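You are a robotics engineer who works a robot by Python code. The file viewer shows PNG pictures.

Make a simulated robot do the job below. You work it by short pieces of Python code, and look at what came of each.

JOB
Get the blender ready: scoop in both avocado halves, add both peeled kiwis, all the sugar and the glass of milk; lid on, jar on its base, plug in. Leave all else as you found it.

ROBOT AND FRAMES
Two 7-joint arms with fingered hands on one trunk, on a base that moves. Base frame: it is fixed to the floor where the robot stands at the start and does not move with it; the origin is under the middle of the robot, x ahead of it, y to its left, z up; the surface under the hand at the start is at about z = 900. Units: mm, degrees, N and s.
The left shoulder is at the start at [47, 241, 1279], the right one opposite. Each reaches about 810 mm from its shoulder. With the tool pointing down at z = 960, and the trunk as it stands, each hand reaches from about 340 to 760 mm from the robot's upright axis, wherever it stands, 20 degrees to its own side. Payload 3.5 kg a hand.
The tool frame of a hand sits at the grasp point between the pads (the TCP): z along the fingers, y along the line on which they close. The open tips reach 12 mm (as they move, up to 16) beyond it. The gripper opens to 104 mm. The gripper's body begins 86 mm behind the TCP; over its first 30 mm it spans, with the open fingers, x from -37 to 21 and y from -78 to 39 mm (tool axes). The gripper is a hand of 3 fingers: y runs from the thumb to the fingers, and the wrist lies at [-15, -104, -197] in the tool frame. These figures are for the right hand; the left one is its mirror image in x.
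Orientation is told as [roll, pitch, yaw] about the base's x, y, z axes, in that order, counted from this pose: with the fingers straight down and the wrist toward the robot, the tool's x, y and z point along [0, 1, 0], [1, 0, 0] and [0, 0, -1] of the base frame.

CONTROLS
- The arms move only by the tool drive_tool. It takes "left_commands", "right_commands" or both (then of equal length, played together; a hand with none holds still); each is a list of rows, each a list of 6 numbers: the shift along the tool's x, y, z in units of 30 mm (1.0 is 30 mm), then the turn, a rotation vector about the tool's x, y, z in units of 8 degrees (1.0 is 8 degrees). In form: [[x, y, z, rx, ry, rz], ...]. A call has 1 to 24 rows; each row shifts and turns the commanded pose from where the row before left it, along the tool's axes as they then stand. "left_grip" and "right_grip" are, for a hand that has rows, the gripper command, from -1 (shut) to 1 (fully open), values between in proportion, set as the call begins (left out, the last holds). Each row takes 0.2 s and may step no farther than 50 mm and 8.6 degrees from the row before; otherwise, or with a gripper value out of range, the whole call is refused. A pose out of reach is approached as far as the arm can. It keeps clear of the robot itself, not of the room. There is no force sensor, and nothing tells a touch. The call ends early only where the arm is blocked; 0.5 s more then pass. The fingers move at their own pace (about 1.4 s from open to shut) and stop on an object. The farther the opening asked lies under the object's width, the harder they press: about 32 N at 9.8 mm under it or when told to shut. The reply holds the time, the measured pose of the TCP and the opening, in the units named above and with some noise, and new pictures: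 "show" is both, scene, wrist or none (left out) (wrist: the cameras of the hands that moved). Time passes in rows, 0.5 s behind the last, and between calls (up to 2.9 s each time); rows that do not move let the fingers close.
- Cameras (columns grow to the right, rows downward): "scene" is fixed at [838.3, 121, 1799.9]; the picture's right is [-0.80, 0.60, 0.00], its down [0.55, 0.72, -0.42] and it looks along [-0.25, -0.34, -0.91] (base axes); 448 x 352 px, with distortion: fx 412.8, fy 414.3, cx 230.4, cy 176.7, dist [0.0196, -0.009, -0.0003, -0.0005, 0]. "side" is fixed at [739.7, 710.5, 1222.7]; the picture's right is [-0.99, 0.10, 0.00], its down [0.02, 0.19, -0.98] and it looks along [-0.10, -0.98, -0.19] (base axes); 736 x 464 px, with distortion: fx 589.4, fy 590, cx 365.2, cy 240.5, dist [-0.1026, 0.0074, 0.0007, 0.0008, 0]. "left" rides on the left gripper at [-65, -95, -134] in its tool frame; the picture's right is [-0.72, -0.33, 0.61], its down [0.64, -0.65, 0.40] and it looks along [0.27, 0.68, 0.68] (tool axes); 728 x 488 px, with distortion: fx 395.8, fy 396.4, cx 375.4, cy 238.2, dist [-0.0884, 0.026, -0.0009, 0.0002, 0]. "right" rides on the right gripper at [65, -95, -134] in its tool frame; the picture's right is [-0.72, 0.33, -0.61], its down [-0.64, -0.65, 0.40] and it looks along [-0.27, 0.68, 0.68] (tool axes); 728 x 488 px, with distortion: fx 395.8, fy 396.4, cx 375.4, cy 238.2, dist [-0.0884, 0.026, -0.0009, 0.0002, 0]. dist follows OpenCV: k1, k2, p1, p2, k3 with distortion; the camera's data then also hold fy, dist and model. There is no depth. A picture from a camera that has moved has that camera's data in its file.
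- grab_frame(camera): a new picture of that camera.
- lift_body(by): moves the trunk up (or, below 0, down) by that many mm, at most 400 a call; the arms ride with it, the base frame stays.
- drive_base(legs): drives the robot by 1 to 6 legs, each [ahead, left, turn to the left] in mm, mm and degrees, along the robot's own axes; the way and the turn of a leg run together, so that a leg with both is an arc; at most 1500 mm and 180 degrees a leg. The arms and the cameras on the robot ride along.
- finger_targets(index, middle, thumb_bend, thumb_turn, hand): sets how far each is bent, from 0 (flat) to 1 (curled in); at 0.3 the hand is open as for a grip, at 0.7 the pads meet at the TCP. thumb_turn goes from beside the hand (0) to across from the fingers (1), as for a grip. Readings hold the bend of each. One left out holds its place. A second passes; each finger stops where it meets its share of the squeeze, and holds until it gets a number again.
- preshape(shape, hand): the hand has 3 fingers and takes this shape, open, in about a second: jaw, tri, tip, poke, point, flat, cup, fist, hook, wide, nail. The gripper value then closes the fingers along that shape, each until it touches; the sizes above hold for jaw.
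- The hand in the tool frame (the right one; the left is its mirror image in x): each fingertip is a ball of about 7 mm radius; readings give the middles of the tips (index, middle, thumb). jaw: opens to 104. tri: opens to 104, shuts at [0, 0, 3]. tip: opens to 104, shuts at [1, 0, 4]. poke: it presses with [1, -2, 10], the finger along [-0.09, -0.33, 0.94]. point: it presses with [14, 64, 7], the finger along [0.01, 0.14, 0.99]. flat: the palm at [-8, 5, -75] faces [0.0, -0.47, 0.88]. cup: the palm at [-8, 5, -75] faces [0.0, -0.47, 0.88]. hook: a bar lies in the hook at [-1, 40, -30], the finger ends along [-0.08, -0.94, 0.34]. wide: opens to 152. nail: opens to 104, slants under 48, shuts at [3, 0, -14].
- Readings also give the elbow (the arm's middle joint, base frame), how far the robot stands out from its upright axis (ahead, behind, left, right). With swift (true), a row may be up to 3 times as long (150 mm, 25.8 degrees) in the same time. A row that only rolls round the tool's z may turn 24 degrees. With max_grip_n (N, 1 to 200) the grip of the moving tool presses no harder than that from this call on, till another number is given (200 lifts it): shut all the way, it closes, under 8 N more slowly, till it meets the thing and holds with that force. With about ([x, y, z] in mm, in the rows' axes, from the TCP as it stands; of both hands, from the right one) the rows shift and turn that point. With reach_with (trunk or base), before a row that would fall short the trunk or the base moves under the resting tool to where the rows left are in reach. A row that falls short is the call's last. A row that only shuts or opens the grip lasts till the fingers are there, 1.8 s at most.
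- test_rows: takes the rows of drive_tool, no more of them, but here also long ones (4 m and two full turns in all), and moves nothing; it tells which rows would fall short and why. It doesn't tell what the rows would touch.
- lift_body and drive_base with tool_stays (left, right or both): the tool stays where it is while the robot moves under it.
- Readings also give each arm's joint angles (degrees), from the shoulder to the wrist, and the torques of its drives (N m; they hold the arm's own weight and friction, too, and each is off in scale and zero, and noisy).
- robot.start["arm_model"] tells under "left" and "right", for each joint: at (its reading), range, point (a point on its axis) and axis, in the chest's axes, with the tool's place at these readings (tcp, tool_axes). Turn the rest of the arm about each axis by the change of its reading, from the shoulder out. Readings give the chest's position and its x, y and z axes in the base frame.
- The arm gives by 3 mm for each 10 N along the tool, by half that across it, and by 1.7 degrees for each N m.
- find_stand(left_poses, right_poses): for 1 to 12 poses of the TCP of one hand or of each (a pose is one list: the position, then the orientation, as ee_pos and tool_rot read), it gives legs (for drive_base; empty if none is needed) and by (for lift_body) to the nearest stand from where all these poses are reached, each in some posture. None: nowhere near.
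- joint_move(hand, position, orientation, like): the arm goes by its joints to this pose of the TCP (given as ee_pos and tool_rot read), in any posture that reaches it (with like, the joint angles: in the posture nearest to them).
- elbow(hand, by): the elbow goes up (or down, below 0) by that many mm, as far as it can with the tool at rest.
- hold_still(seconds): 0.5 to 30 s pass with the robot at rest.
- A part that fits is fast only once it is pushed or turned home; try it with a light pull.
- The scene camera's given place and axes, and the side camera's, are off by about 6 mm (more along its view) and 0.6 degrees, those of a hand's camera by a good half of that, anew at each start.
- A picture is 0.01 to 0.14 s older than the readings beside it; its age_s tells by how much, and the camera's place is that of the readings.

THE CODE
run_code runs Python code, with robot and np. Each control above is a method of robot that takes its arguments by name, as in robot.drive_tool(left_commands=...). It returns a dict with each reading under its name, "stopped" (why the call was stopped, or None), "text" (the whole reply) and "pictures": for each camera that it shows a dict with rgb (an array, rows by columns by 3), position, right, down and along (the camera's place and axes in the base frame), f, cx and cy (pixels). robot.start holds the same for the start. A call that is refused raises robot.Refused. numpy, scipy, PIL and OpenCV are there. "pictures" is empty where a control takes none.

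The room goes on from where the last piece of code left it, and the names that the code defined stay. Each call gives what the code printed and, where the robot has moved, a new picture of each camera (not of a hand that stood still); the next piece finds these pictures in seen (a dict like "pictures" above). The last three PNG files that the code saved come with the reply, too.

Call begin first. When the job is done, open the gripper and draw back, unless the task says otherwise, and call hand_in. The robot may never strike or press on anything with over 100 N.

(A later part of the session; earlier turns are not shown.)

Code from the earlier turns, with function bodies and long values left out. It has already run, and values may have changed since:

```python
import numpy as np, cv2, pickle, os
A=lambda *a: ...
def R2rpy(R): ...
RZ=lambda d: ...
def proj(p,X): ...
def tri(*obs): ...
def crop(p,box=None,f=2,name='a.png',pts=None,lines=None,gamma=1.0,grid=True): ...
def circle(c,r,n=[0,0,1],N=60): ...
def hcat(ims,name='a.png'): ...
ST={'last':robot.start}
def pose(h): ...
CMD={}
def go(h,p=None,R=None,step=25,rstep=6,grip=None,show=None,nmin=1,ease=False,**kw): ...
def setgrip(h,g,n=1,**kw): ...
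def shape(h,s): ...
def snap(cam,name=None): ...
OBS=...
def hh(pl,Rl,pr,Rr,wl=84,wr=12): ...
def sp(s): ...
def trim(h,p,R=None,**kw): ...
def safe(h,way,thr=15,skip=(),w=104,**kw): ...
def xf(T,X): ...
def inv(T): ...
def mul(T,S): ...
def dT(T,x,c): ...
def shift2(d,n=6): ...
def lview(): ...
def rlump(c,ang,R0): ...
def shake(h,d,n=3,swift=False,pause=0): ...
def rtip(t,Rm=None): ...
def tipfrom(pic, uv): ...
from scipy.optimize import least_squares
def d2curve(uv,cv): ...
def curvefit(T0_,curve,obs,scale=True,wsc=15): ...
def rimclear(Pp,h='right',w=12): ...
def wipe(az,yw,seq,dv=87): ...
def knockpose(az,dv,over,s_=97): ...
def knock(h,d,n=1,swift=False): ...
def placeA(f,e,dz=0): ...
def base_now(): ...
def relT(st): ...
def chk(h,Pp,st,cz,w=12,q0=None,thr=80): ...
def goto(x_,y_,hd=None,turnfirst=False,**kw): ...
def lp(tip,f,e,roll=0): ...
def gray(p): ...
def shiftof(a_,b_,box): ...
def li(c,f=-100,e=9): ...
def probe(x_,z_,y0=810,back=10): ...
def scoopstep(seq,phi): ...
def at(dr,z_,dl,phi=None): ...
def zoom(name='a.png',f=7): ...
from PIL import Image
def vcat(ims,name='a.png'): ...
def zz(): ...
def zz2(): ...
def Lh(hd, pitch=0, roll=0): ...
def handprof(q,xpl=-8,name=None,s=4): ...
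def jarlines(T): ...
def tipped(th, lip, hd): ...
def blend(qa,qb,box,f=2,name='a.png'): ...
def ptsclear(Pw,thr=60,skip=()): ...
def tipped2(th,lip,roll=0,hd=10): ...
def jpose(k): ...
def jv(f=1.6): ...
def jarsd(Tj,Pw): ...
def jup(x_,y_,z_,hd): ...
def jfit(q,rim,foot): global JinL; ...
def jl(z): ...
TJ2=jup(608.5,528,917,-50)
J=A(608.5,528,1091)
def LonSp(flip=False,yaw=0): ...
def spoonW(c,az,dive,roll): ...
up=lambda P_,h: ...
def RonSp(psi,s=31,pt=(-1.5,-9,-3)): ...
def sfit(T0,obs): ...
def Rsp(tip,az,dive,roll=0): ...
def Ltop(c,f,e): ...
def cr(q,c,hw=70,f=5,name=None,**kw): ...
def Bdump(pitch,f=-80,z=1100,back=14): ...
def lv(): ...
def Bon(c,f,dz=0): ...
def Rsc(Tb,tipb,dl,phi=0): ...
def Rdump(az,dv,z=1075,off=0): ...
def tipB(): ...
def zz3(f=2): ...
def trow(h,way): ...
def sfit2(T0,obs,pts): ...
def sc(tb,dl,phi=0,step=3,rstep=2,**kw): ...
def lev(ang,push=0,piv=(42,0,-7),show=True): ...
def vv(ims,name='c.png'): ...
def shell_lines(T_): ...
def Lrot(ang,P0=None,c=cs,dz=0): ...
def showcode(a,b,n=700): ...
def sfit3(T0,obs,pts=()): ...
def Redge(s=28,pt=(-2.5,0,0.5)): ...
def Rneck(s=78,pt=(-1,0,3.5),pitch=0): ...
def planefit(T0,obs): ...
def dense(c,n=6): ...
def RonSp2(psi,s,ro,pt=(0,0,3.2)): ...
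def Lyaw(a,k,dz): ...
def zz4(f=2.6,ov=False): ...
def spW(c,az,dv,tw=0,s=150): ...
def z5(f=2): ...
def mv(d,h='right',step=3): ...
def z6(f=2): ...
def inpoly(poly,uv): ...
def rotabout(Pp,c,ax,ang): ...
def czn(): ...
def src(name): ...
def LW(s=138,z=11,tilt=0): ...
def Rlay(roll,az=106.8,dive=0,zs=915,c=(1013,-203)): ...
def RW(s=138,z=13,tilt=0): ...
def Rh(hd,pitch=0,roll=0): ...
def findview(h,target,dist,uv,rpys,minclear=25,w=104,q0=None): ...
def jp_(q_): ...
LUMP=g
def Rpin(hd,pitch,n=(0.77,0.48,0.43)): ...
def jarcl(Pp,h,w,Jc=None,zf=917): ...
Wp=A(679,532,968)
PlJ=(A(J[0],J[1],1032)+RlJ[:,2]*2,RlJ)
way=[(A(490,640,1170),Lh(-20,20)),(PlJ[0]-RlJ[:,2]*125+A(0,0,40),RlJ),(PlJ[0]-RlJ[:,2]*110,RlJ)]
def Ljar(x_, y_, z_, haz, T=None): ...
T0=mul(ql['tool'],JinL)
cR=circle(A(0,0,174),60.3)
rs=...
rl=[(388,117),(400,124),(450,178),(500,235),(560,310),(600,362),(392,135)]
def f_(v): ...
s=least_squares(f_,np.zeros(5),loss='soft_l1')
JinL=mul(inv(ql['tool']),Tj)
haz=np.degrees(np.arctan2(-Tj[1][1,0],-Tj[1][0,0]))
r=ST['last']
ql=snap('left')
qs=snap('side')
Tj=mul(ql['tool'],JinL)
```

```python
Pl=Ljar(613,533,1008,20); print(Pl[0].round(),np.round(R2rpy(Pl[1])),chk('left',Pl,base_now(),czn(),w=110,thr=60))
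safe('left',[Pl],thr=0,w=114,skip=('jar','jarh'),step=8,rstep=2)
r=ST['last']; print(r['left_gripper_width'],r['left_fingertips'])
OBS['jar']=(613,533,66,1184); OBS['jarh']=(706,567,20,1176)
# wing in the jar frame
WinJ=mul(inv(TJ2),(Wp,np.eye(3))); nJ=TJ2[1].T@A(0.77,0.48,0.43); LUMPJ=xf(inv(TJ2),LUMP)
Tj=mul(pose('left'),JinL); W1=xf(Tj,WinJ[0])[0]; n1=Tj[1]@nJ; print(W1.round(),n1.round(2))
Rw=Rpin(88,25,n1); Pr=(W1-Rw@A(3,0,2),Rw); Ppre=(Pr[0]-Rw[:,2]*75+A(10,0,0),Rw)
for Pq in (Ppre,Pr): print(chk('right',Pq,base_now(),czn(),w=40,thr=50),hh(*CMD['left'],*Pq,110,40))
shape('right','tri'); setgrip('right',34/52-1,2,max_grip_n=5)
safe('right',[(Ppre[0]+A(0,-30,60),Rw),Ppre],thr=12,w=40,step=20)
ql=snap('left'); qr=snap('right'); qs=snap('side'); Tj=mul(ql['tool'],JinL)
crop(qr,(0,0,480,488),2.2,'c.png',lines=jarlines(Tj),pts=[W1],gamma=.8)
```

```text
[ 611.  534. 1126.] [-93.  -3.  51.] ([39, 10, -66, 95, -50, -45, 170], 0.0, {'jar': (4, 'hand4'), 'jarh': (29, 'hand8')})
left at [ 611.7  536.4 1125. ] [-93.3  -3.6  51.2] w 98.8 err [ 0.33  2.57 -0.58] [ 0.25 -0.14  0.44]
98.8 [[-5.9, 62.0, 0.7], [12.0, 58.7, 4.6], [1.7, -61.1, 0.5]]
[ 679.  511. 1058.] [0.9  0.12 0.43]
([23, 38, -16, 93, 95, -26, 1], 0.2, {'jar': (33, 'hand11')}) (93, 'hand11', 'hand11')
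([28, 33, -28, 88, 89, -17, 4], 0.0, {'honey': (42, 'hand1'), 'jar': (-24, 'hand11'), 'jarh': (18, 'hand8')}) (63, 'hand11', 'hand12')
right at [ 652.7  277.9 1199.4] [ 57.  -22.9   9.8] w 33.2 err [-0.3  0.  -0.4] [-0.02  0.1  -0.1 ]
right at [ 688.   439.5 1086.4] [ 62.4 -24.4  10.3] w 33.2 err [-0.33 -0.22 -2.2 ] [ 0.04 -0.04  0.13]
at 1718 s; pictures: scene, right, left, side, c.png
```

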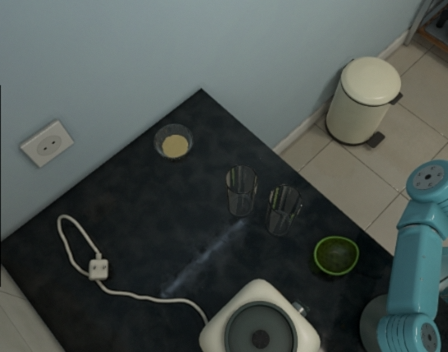

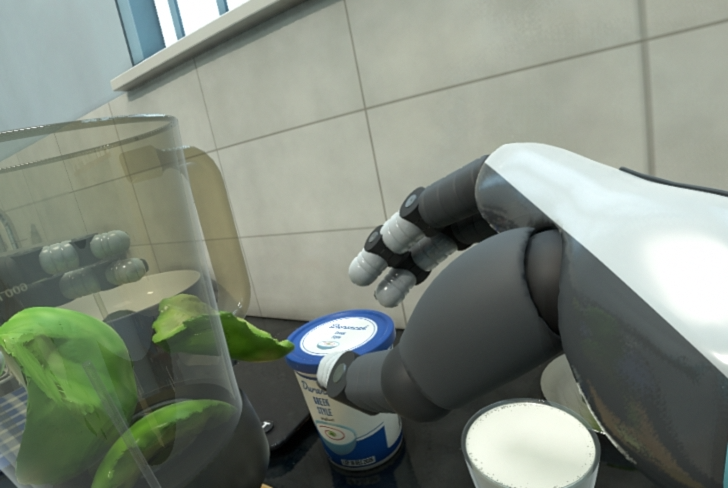

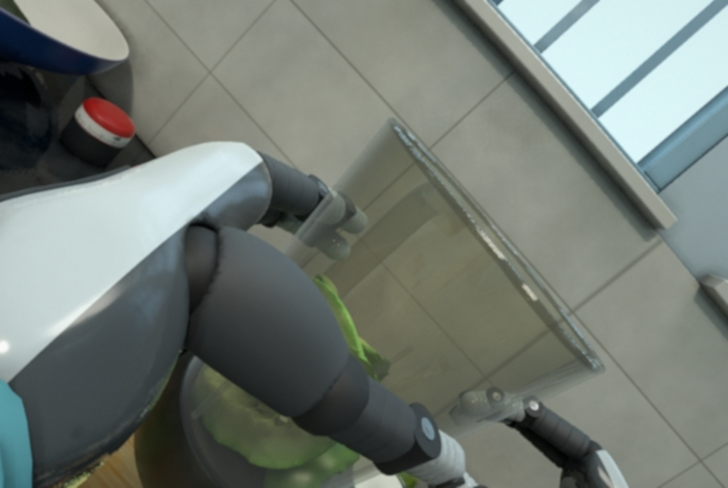

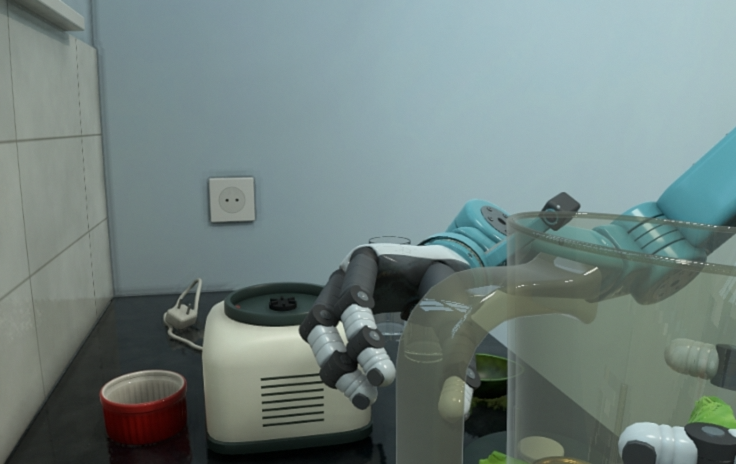

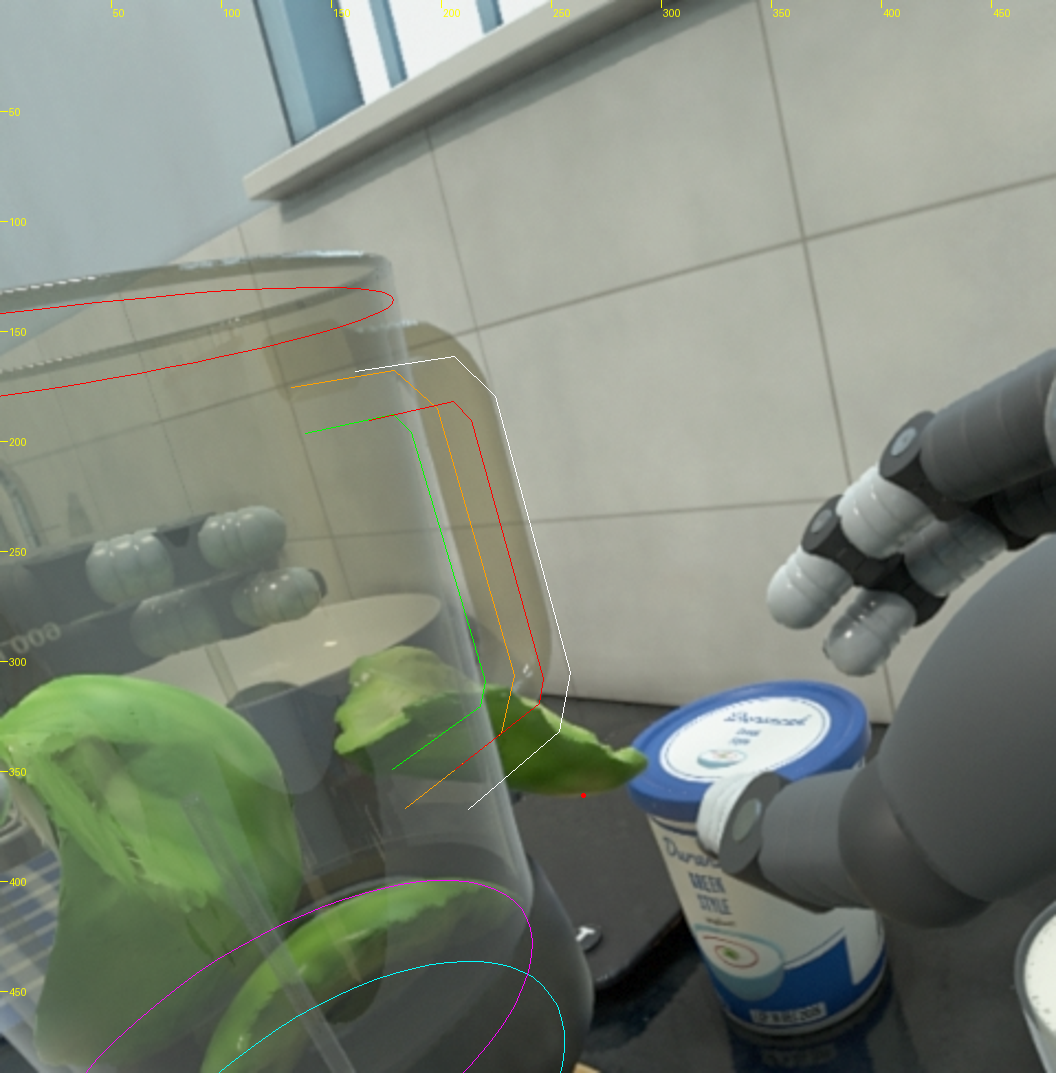

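```python
def conesil(q,T,z0,r0,z1,r1):
    # silhouette lines of a cone seen from q
    cam=xf(inv(T),A(q['position']))[0]; a0=np.arctan2(cam[1],cam[0]); d=np.hypot(cam[0],cam[1]); k=(r1-r0)/(z1-z0); rc=r0+k*(cam[2]-z0); da=np.arccos(np.clip(rc/d,-1,1))
    return [xf(T,A([[(r0+k*(z-z0))*np.cos(a0+s*da),(r0+k*(z-z0))*np.sin(a0+s*da),z] for z in np.linspace(z0,z1,12)])) for s in (1,-1)]
def jarfit(T0,rims=(),feet=(),walls=(),yaw=False,wp=0.05):
    cR=circle(A(0,0,174),60.7); cF=circle(A(0,0,0),50)
    def mk(v): return dT(T0,np.r_[v,0] if not yaw else v,A(0,0,115))
    def f_(v):
        Tt=mk(v); o=[d2curve(np.array(uv,float),proj(q,xf(Tt,cR))) for q,uv in rims]+[d2curve(np.array(uv,float),proj(q,xf(Tt,cF))) for q,uv in feet]
        for q,uv in walls:
            o.append(np.minimum(*[d2curve(np.array(uv,float),proj(q,L_)) for L_ in conesil(q,Tt,30,50,174,60.7)]))
        return np.concatenate(o+[v*wp])
    s=least_squares(f_,np.zeros(6 if yaw else 5),loss='soft_l1'); print(s.x.round(1),'rms',np.sqrt(np.mean(s.fun**2)).round(2)); return mk(s.x)
Tj2=jarfit(Tj,rims=[(qr,[(0,131),(50,124),(100,118),(150,114),(172,116),(177,121),(150,131),(100,145),(50,158),(0,168)]),(ql,[(393,119),(450,177),(500,235),(560,310),(604,367)])],
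           feet=[(qr,[(269,450),(267,470),(262,485)]),(ql,[(135,450),(140,420),(137,480)])],walls=[(qr,[(185,160),(207,260),(230,360)]),(ql,[(360,158),(320,208),(550,392),(490,422)])])
print(Tj2[0].round(1),Tj2[1][:,2].round(3))
L=jarlines(Tj2); H_=xf(Tj2,LUMPJ)
print(tri((qr,(293,345)),(qs,(480,461))),xf(Tj2,xf(inv(TJ2),A(691,531,960))))
hcat([crop(qr,(0,80,400,488),2,None,lines=L,pts=[xf(Tj2,WinJ[0])[0],xf(Tj2,xf(inv(TJ2),A(691,531,960)))[0]],gamma=.8),crop(qs,(380,180,736,464),2,None,lines=L,pts=[xf(Tj2,WinJ[0])[0],xf(Tj2,xf(inv(TJ2),A(691,531,960)))[0]])],'c.png')
```

```text
[ 2.5 -2.5  4.1  0.9 -3.4] rms 2.8
[ 622.1  535.6 1011.3] [-0.06 -0.02  1.  ]
(array([ 672.43,  484.46, 1071.72]), [8.0, 8.0]) [[ 695.65  503.49 1058.44]]
at 1718 s; pictures: c.png
```

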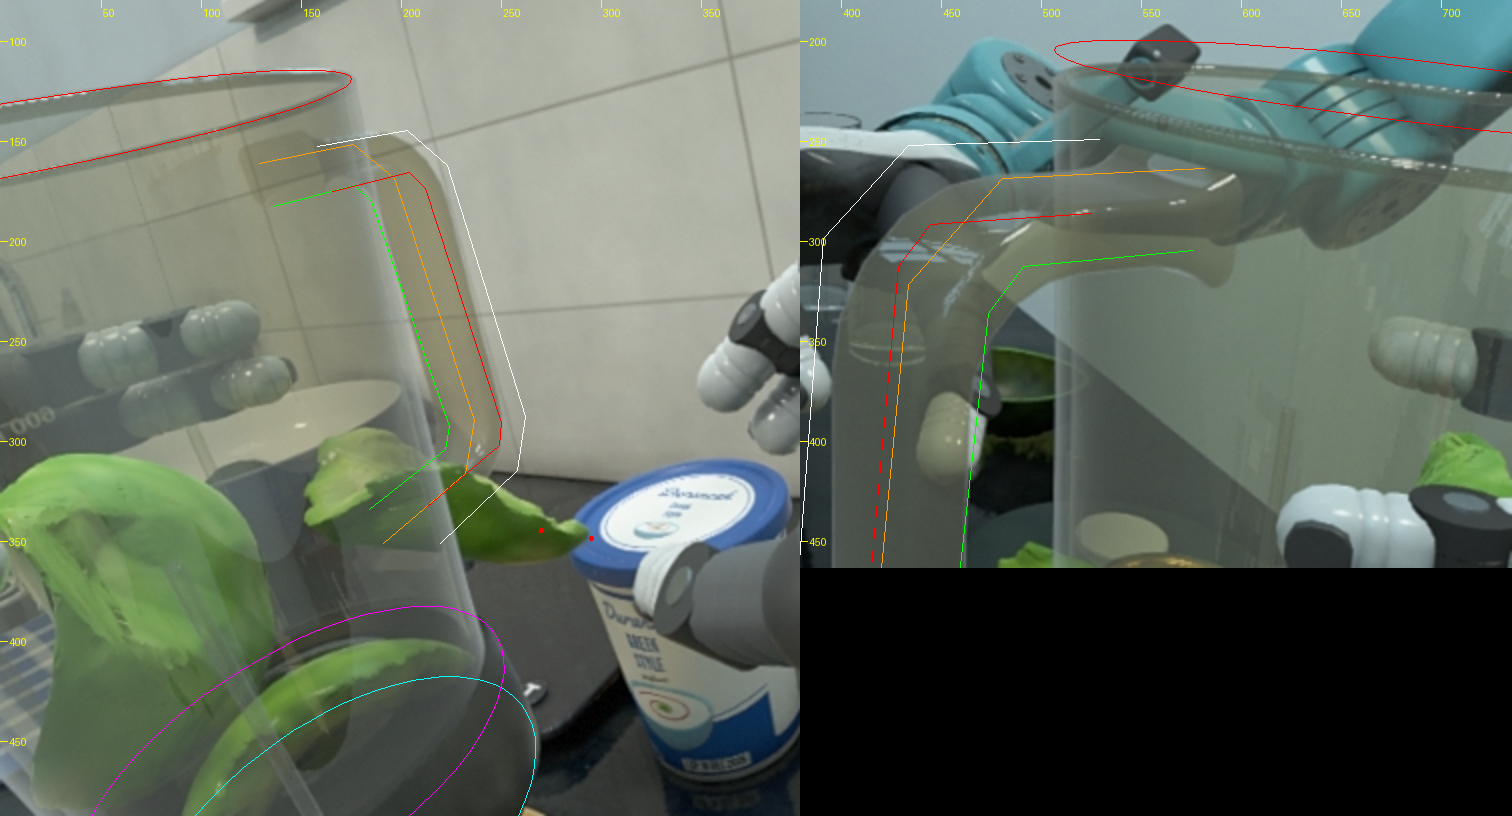

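```python
JinL=mul(inv(ql['tool']),Tj2); Tj=Tj2; qa=qr
W1=xf(Tj,WinJ[0])[0]; n1=Tj[1]@nJ; print(W1.round(1),n1.round(2))
Rw=Rpin(88,25,n1); Pr=(W1-Rw@A(3,0,2),Rw)
safe('right',[(Pr[0]-Rw[:,2]*38+A(4,0,-12),Rw)],thr=-5,w=34,step=10,skip=('jar',))
qr=snap('right'); tipw=xf(Tj,xf(inv(TJ2),A(691,531,960)))[0]
crop(qr,(150,180,450,420),4,'c.png',pts=[W1,tipw],gamma=.8)
```

```text
[ 684.6  509.2 1065.9] [0.87 0.11 0.49]
right at [ 689.2  470.7 1067.3] [ 61.7 -26.9  11.9] w 33.2 err [ 0.36 -1.09 -1.13] [-0.    0.18  0.12]
at 1719 s; pictures: scene, right, side, c.png
```

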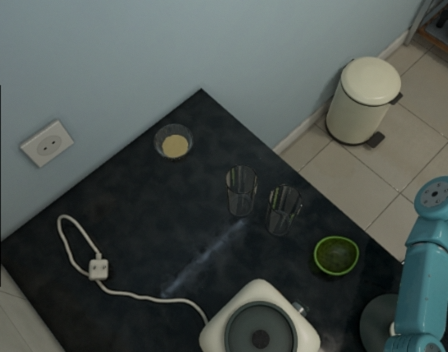

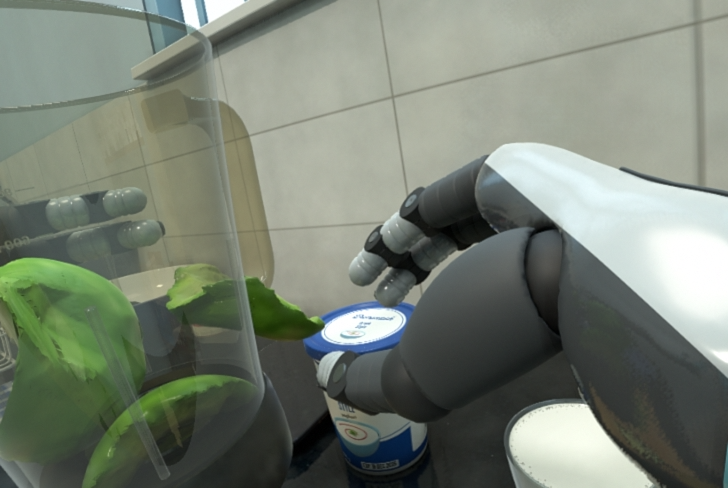

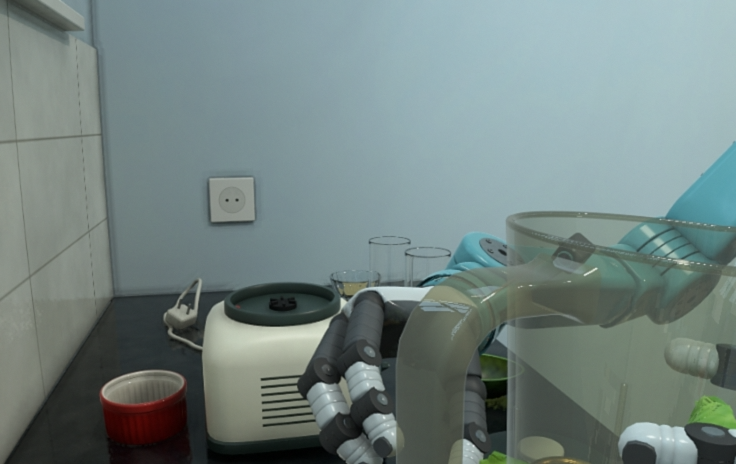

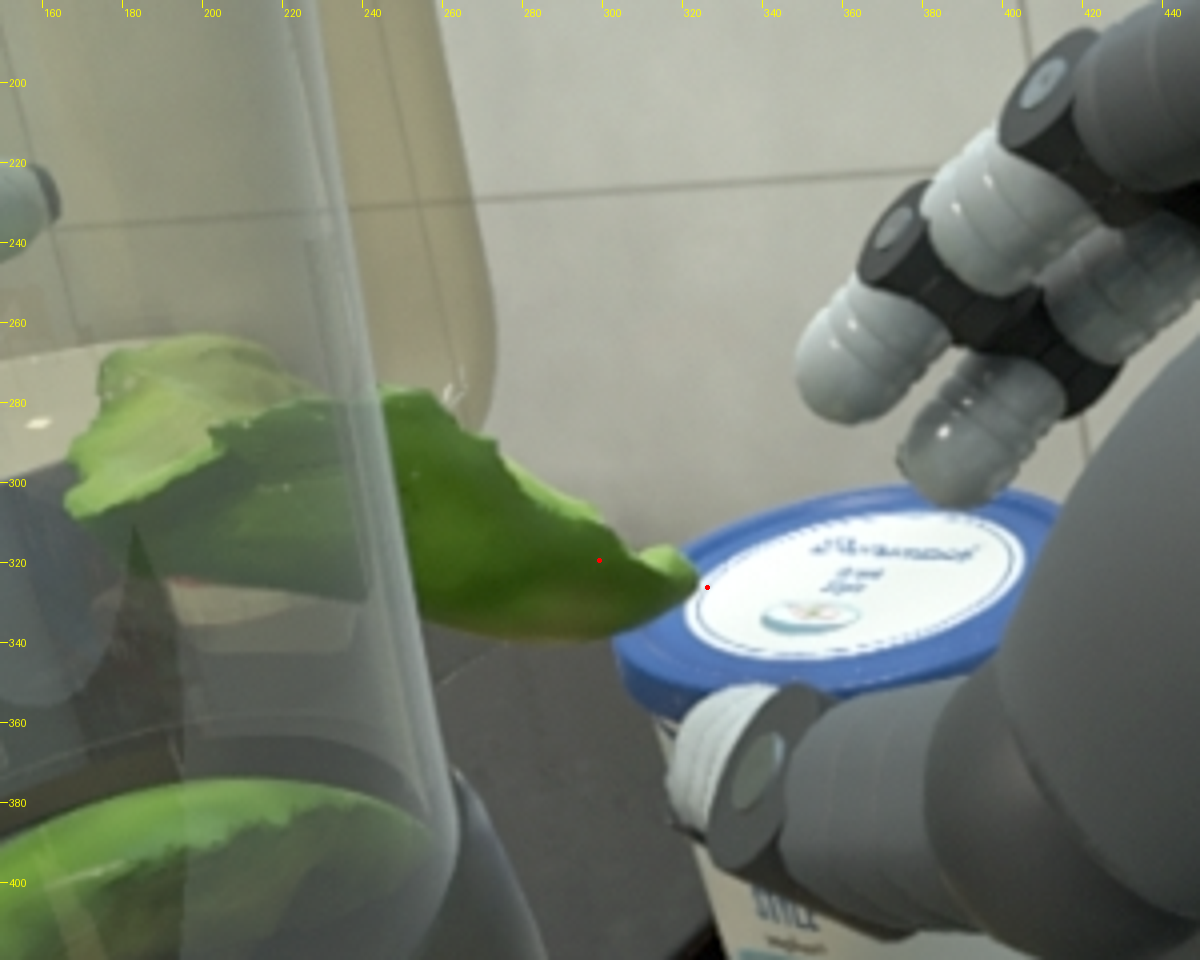

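```python
setgrip('right',29/52-1,2)
Pr=(W1-Rw@A(1,-6,0),Rw); print(jarcl(Pr,'right',29,Jc=A(619.5,534.7),zf=1011))
safe('right',[(Pr[0]-Rw[:,2]*20+A(0,0,-4),Rw),Pr],thr=-5,w=29,step=5,skip=('jar',)); a=crop(snap('right'),(220,200,450,400),3.4,None,gamma=.8); print(ST['last']['right_joint torques'])
setgrip('right',-1,10,max_grip_n=5); r=ST['last']; print(r['right_gripper_width'],r['right_fingertips'],r['right_joint torques'])
b=crop(snap('right'),(220,200,450,400),3.4,None,gamma=.8); hcat([a,b],'c.png')
```

```text
right at [ 689.   470.2 1067.5] [ 61.7 -26.9  11.8] w 29.4 err [ 0.16 -1.59 -0.93] [-0.    0.18  0.02]
[(-3, 'hand11'), (8, 'hand10'), (25, 'hand8')]
right at [ 690.8  509.2 1067.2] [ 61.7 -26.9  11.8] w 29.7 err [ 0.45 -0.68 -0.62] [-0.    0.18  0.02]
[11.31, 2.95, 2.17, 4.57, 0.31, 0.57, 0.0]
right at [ 690.6  509.2 1066.9] [ 61.7 -26.9  11.8] w 0.1 err [ 0.25 -0.68 -0.92] [-0.    0.18  0.02]
0.1 [[10.0, 4.9, 4.8], [-8.5, 1.3, 3.1], [-2.1, -12.7, 4.3]] [11.03, 2.84, 2.5, 5.4, 0.42, 0.43, 0.1]
at 1725 s; pictures: scene, right, side, c.png
```

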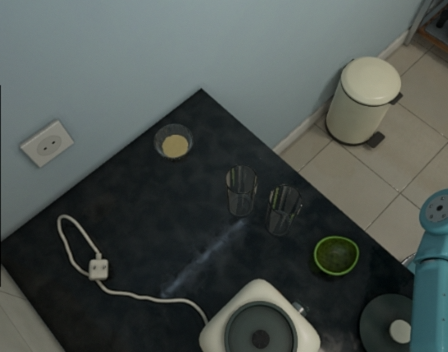

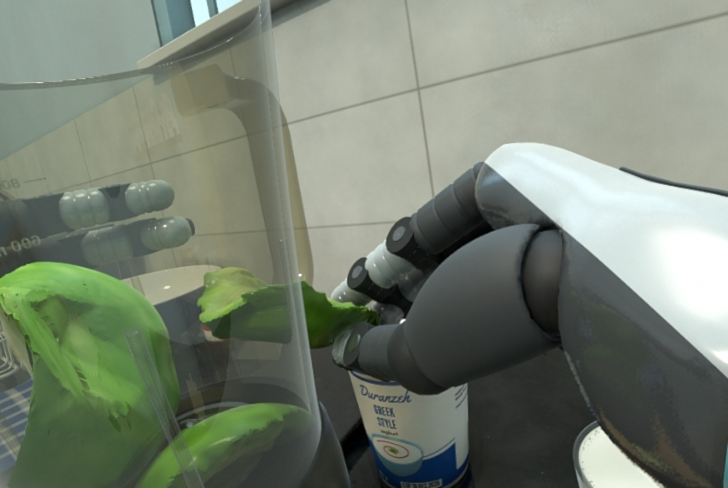

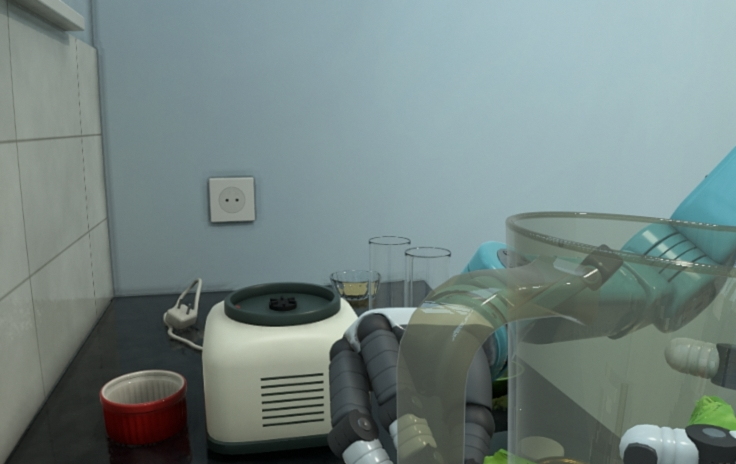

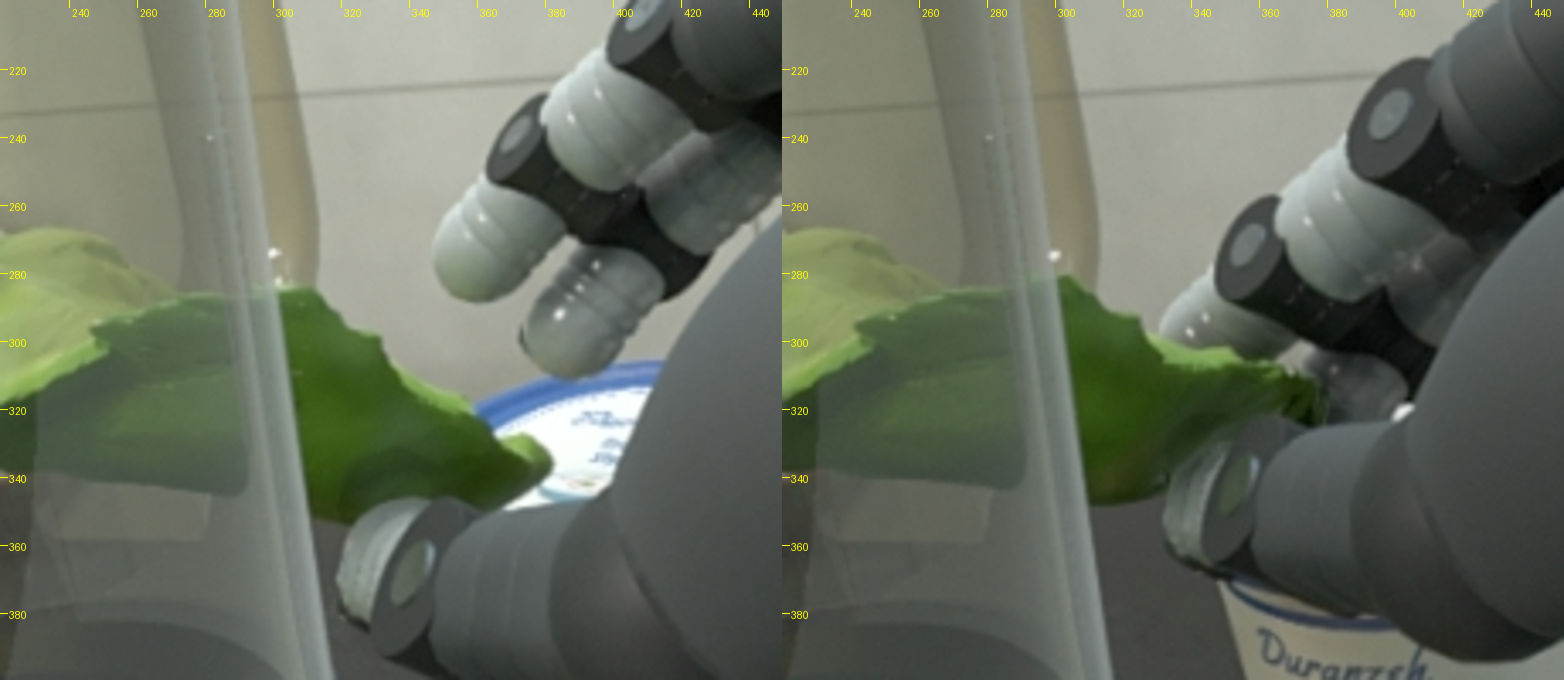

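```python
def rmv(d,step=3,box=(120,150,450,420)):
    p,R=CMD['right']; go('right',p+A(d),R,step=step); r=ST['last']; print('   R',r['right_joint torques'],'L',r['left_joint torques'],r['right_gripper_width'],r['left_gripper_width'])
    return crop(snap('right'),box,2.4,None,gamma=.8)
a=rmv((-4,-11,5)); b=rmv((-5,-11,7)); hcat([a,b],'c.png')
```

```text
right at [ 688.3  498.6 1072.4] [ 61.7 -26.9  11.8] w 0.1 err [ 1.95 -0.28 -0.42] [-0.    0.18  0.02]
   R [10.39, 3.89, 2.73, 5.62, 0.49, 0.41, 0.08] L [14.36, -3.51, 5.59, 7.01, -1.35, 0.18, 0.02] 0.1 98.8
right at [ 682.6  487.5 1080.1] [ 61.7 -26.9  11.8] w 0.1 err [ 1.25 -0.38  0.28] [-0.    0.18  0.02]
   R [9.98, 4.25, 3.71, 4.55, 0.49, 0.57, -0.06] L [14.13, -4.1, 5.95, 6.17, -1.44, -0.07, 0.01] 0.1 98.8
at 1727 s; pictures: scene, right, side, c.png
```

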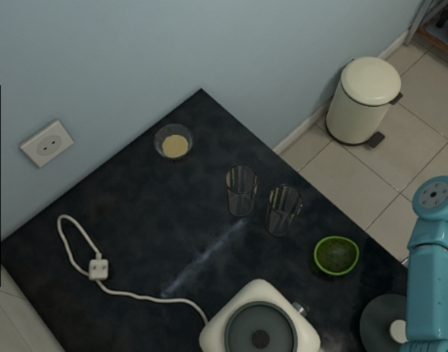

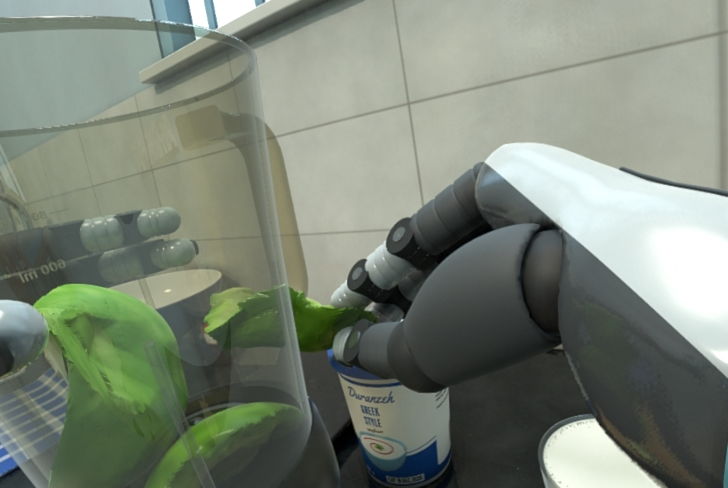

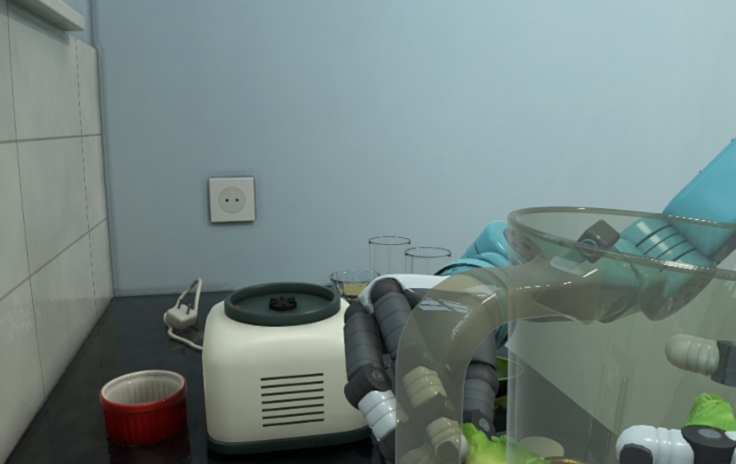

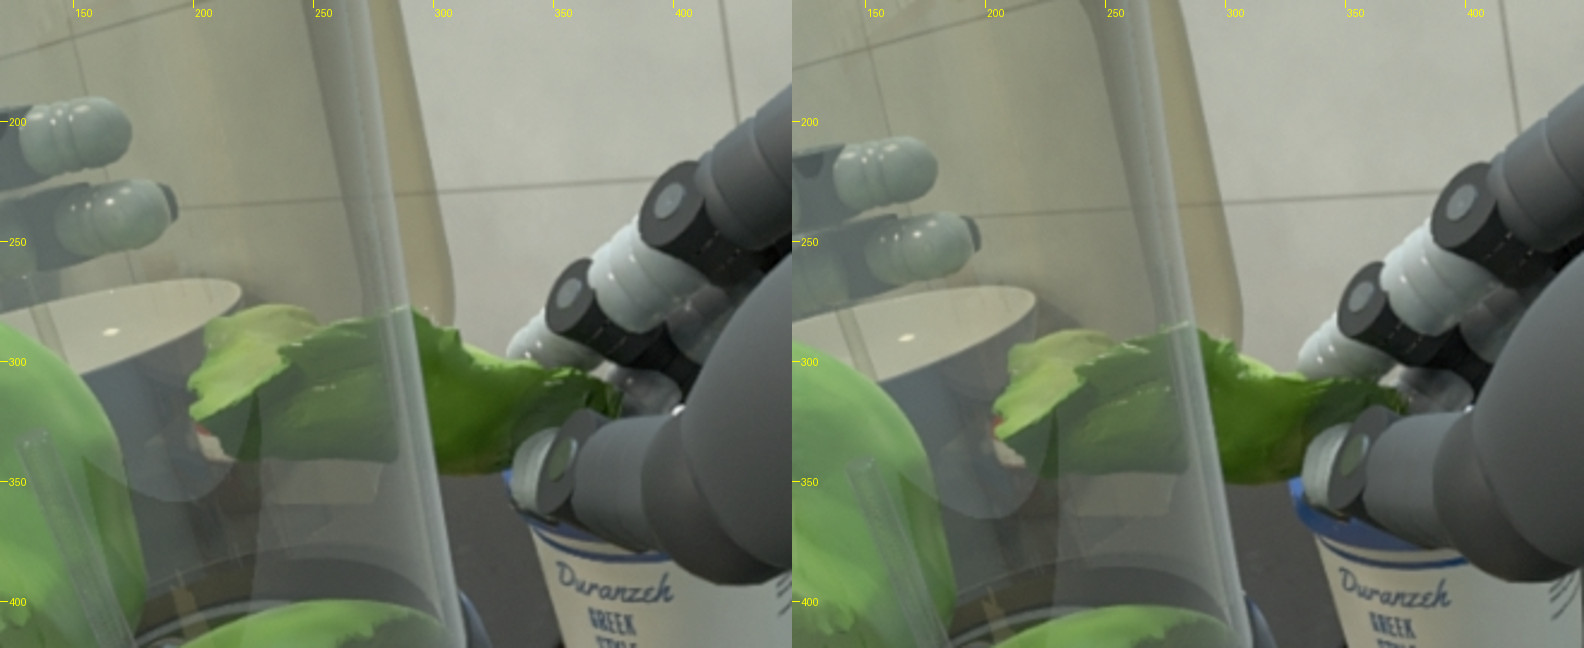

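```python
p,R=CMD['right']
for d in [(-9,-9,14),(-14,-13,34),(-12,-16,100),(-12,-16,170)]: print(hh(*CMD['left'],p+A(d),R,110,10),jarcl((p+A(d),R),'right',5,Jc=A(616,534),zf=1011))
a=rmv((-9,-9,14)); b=rmv((-5,-4,20)); hcat([a,b],'c.png')
```

```text
(65, 'hand11', 'hand10') [(10, 'hand11'), (14, 'hand8'), (28, 'hand10')]
(59, 'hand11', 'hand10') [(8, 'hand11'), (11, 'hand8'), (28, 'hand7')]
(81, 'hand11', 'hand10') [(7, 'hand11'), (10, 'hand8'), (28, 'hand10')]
(130, 'hand11', 'hand11') [(52, 'hand11'), (56, 'hand8'), (65, 'hand10')]
right at [ 674.7  477.4 1092.6] [ 61.7 -26.9  11.8] w 0.1 err [ 2.35 -1.48 -1.22] [-0.    0.18  0.02]
   R [9.71, 5.39, 3.67, 4.98, 0.48, 0.65, 0.11] L [13.59, -3.75, 5.87, 6.05, -1.42, -0.1, -0.01] 0.1 98.8
right at [ 669.2  474.2 1112.7] [ 61.7 -26.9  11.9] w 0.1 err [ 1.85 -0.68 -1.12] [-0.    0.18  0.12]
   R [10.16, 5.32, 4.0, 5.69, 0.66, 0.75, 0.05] L [13.0, -4.22, 5.17, 6.07, -1.26, 0.14, -0.07] 0.1 98.8
at 1731 s; pictures: scene, right, side, c.png
```

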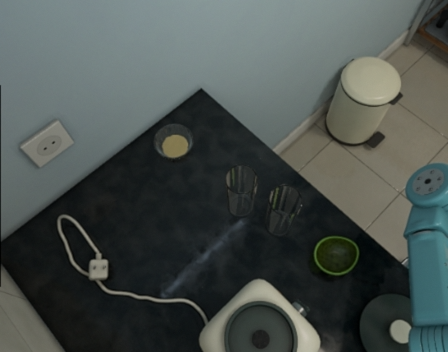

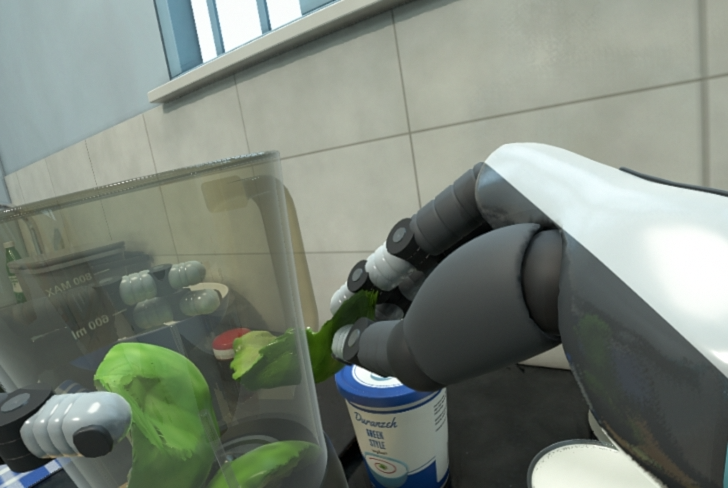

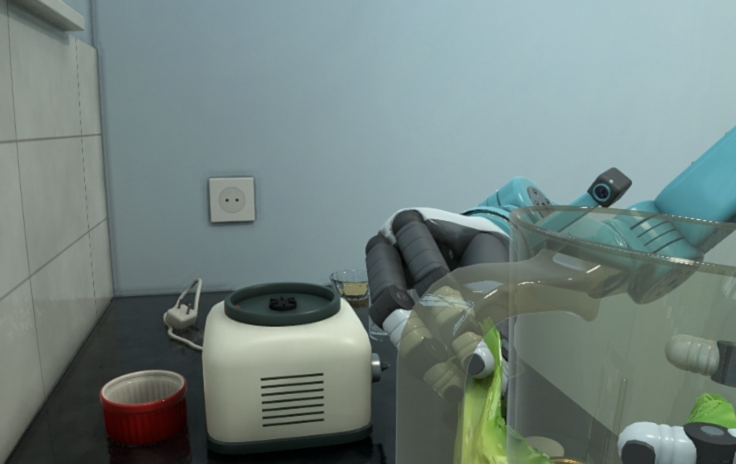

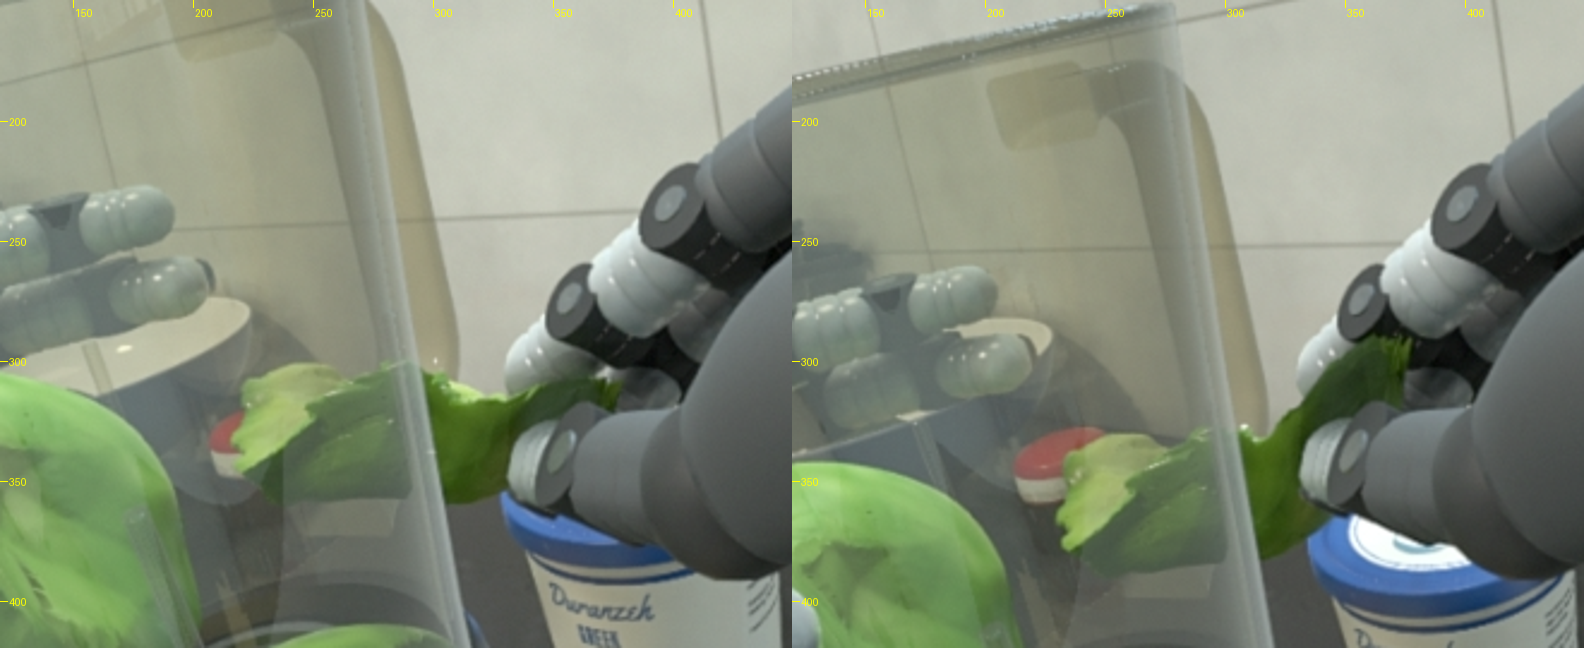

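```python
qr=snap('right'); ql=snap('left'); qs=snap('side'); Tj=mul(ql['tool'],JinL)
old=xf(Tj,xf(inv(TJ2),A([[627,540,990],[642,590,992],[691,531,960],[671,520,986]])))
hcat([crop(qr,(180,240,420,420),3.4,None,pts=list(old),gamma=.7),crop(ql,(280,240,540,488),2.5,None,pts=list(old),gamma=.7)],'c.png'); print(old.round(),proj(qr,old).round(),proj(ql,old).round())
```

```text
[[ 640.  537. 1087.]
 [ 674.  576. 1092.]
 [ 696.  502. 1060.]
 [ 672.  500. 1084.]] [[239. 378.]
 [251. 328.]
 [374. 385.]
 [338. 368.]] [[337. 347.]
 [319. 275.]
 [367. 384.]
 [390. 380.]]
at 1731 s; pictures: c.png
```

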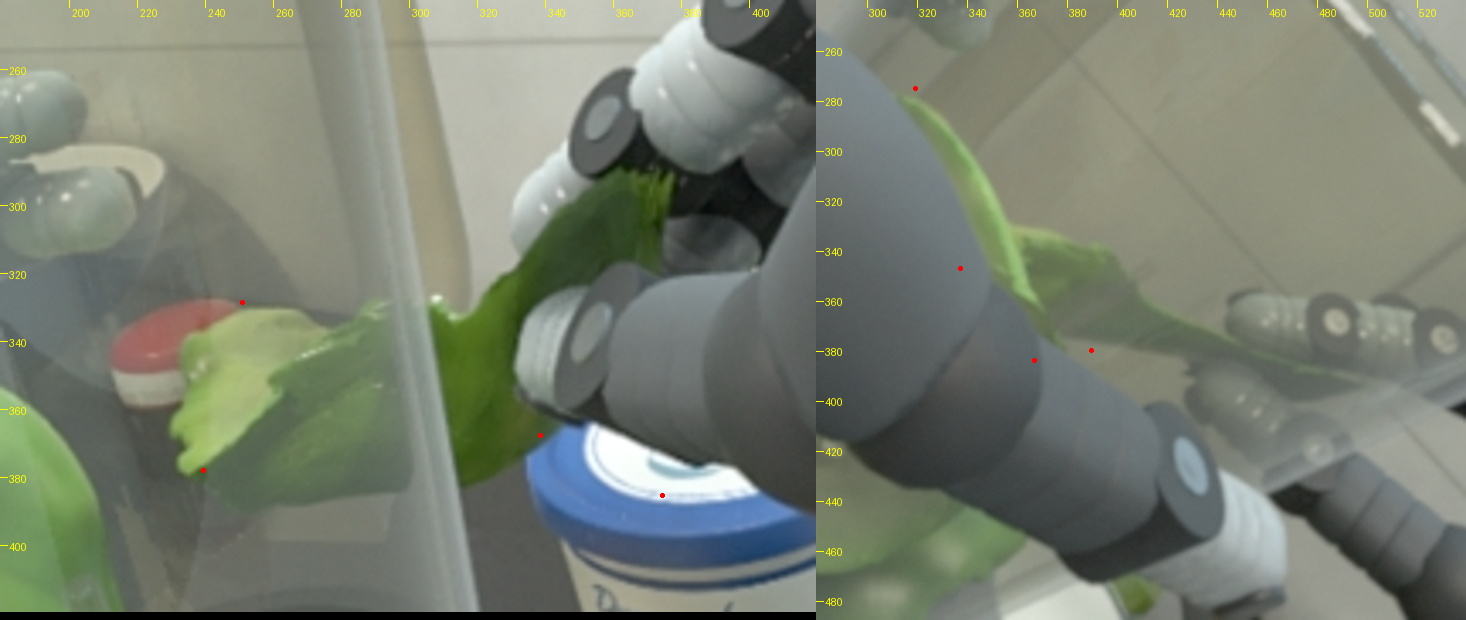

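```python
def z7():
    q3=snap('left'); q4=snap('right')
    a=crop(q4,(180,220,440,460),2.6,None,gamma=.7); b=crop(q3,(300,220,640,460),2.6,None,gamma=.7)
    im=Image.new('RGB',(a.width+b.width,a.height)); im.paste(a,(0,0)); im.paste(b,(a.width,0)); return im
rmv((2,0,14)); a=z7(); rmv((2,0,14)); b=z7(); vv([a,b])
```

```text
right at [ 670.   475.5 1125.1] [ 61.7 -26.9  11.9] w 0.1 err [ 0.65  0.62 -2.72] [-0.    0.18  0.12]
   R [10.83, 5.29, 3.87, 5.14, 0.53, 0.96, 0.16] L [12.56, -4.07, 4.85, 6.07, -1.21, 0.23, -0.06] 0.1 98.8
right at [ 672.2  474.3 1140.7] [ 61.7 -26.9  11.9] w 0.1 err [ 0.85 -0.58 -1.12] [-0.    0.18  0.12]
   R [11.59, 5.08, 4.2, 4.93, 0.45, 1.1, 0.17] L [12.24, -4.02, 4.83, 6.15, -1.13, 0.24, -0.05] 0.1 98.8
at 1734 s; pictures: scene, right, side, c.png
```

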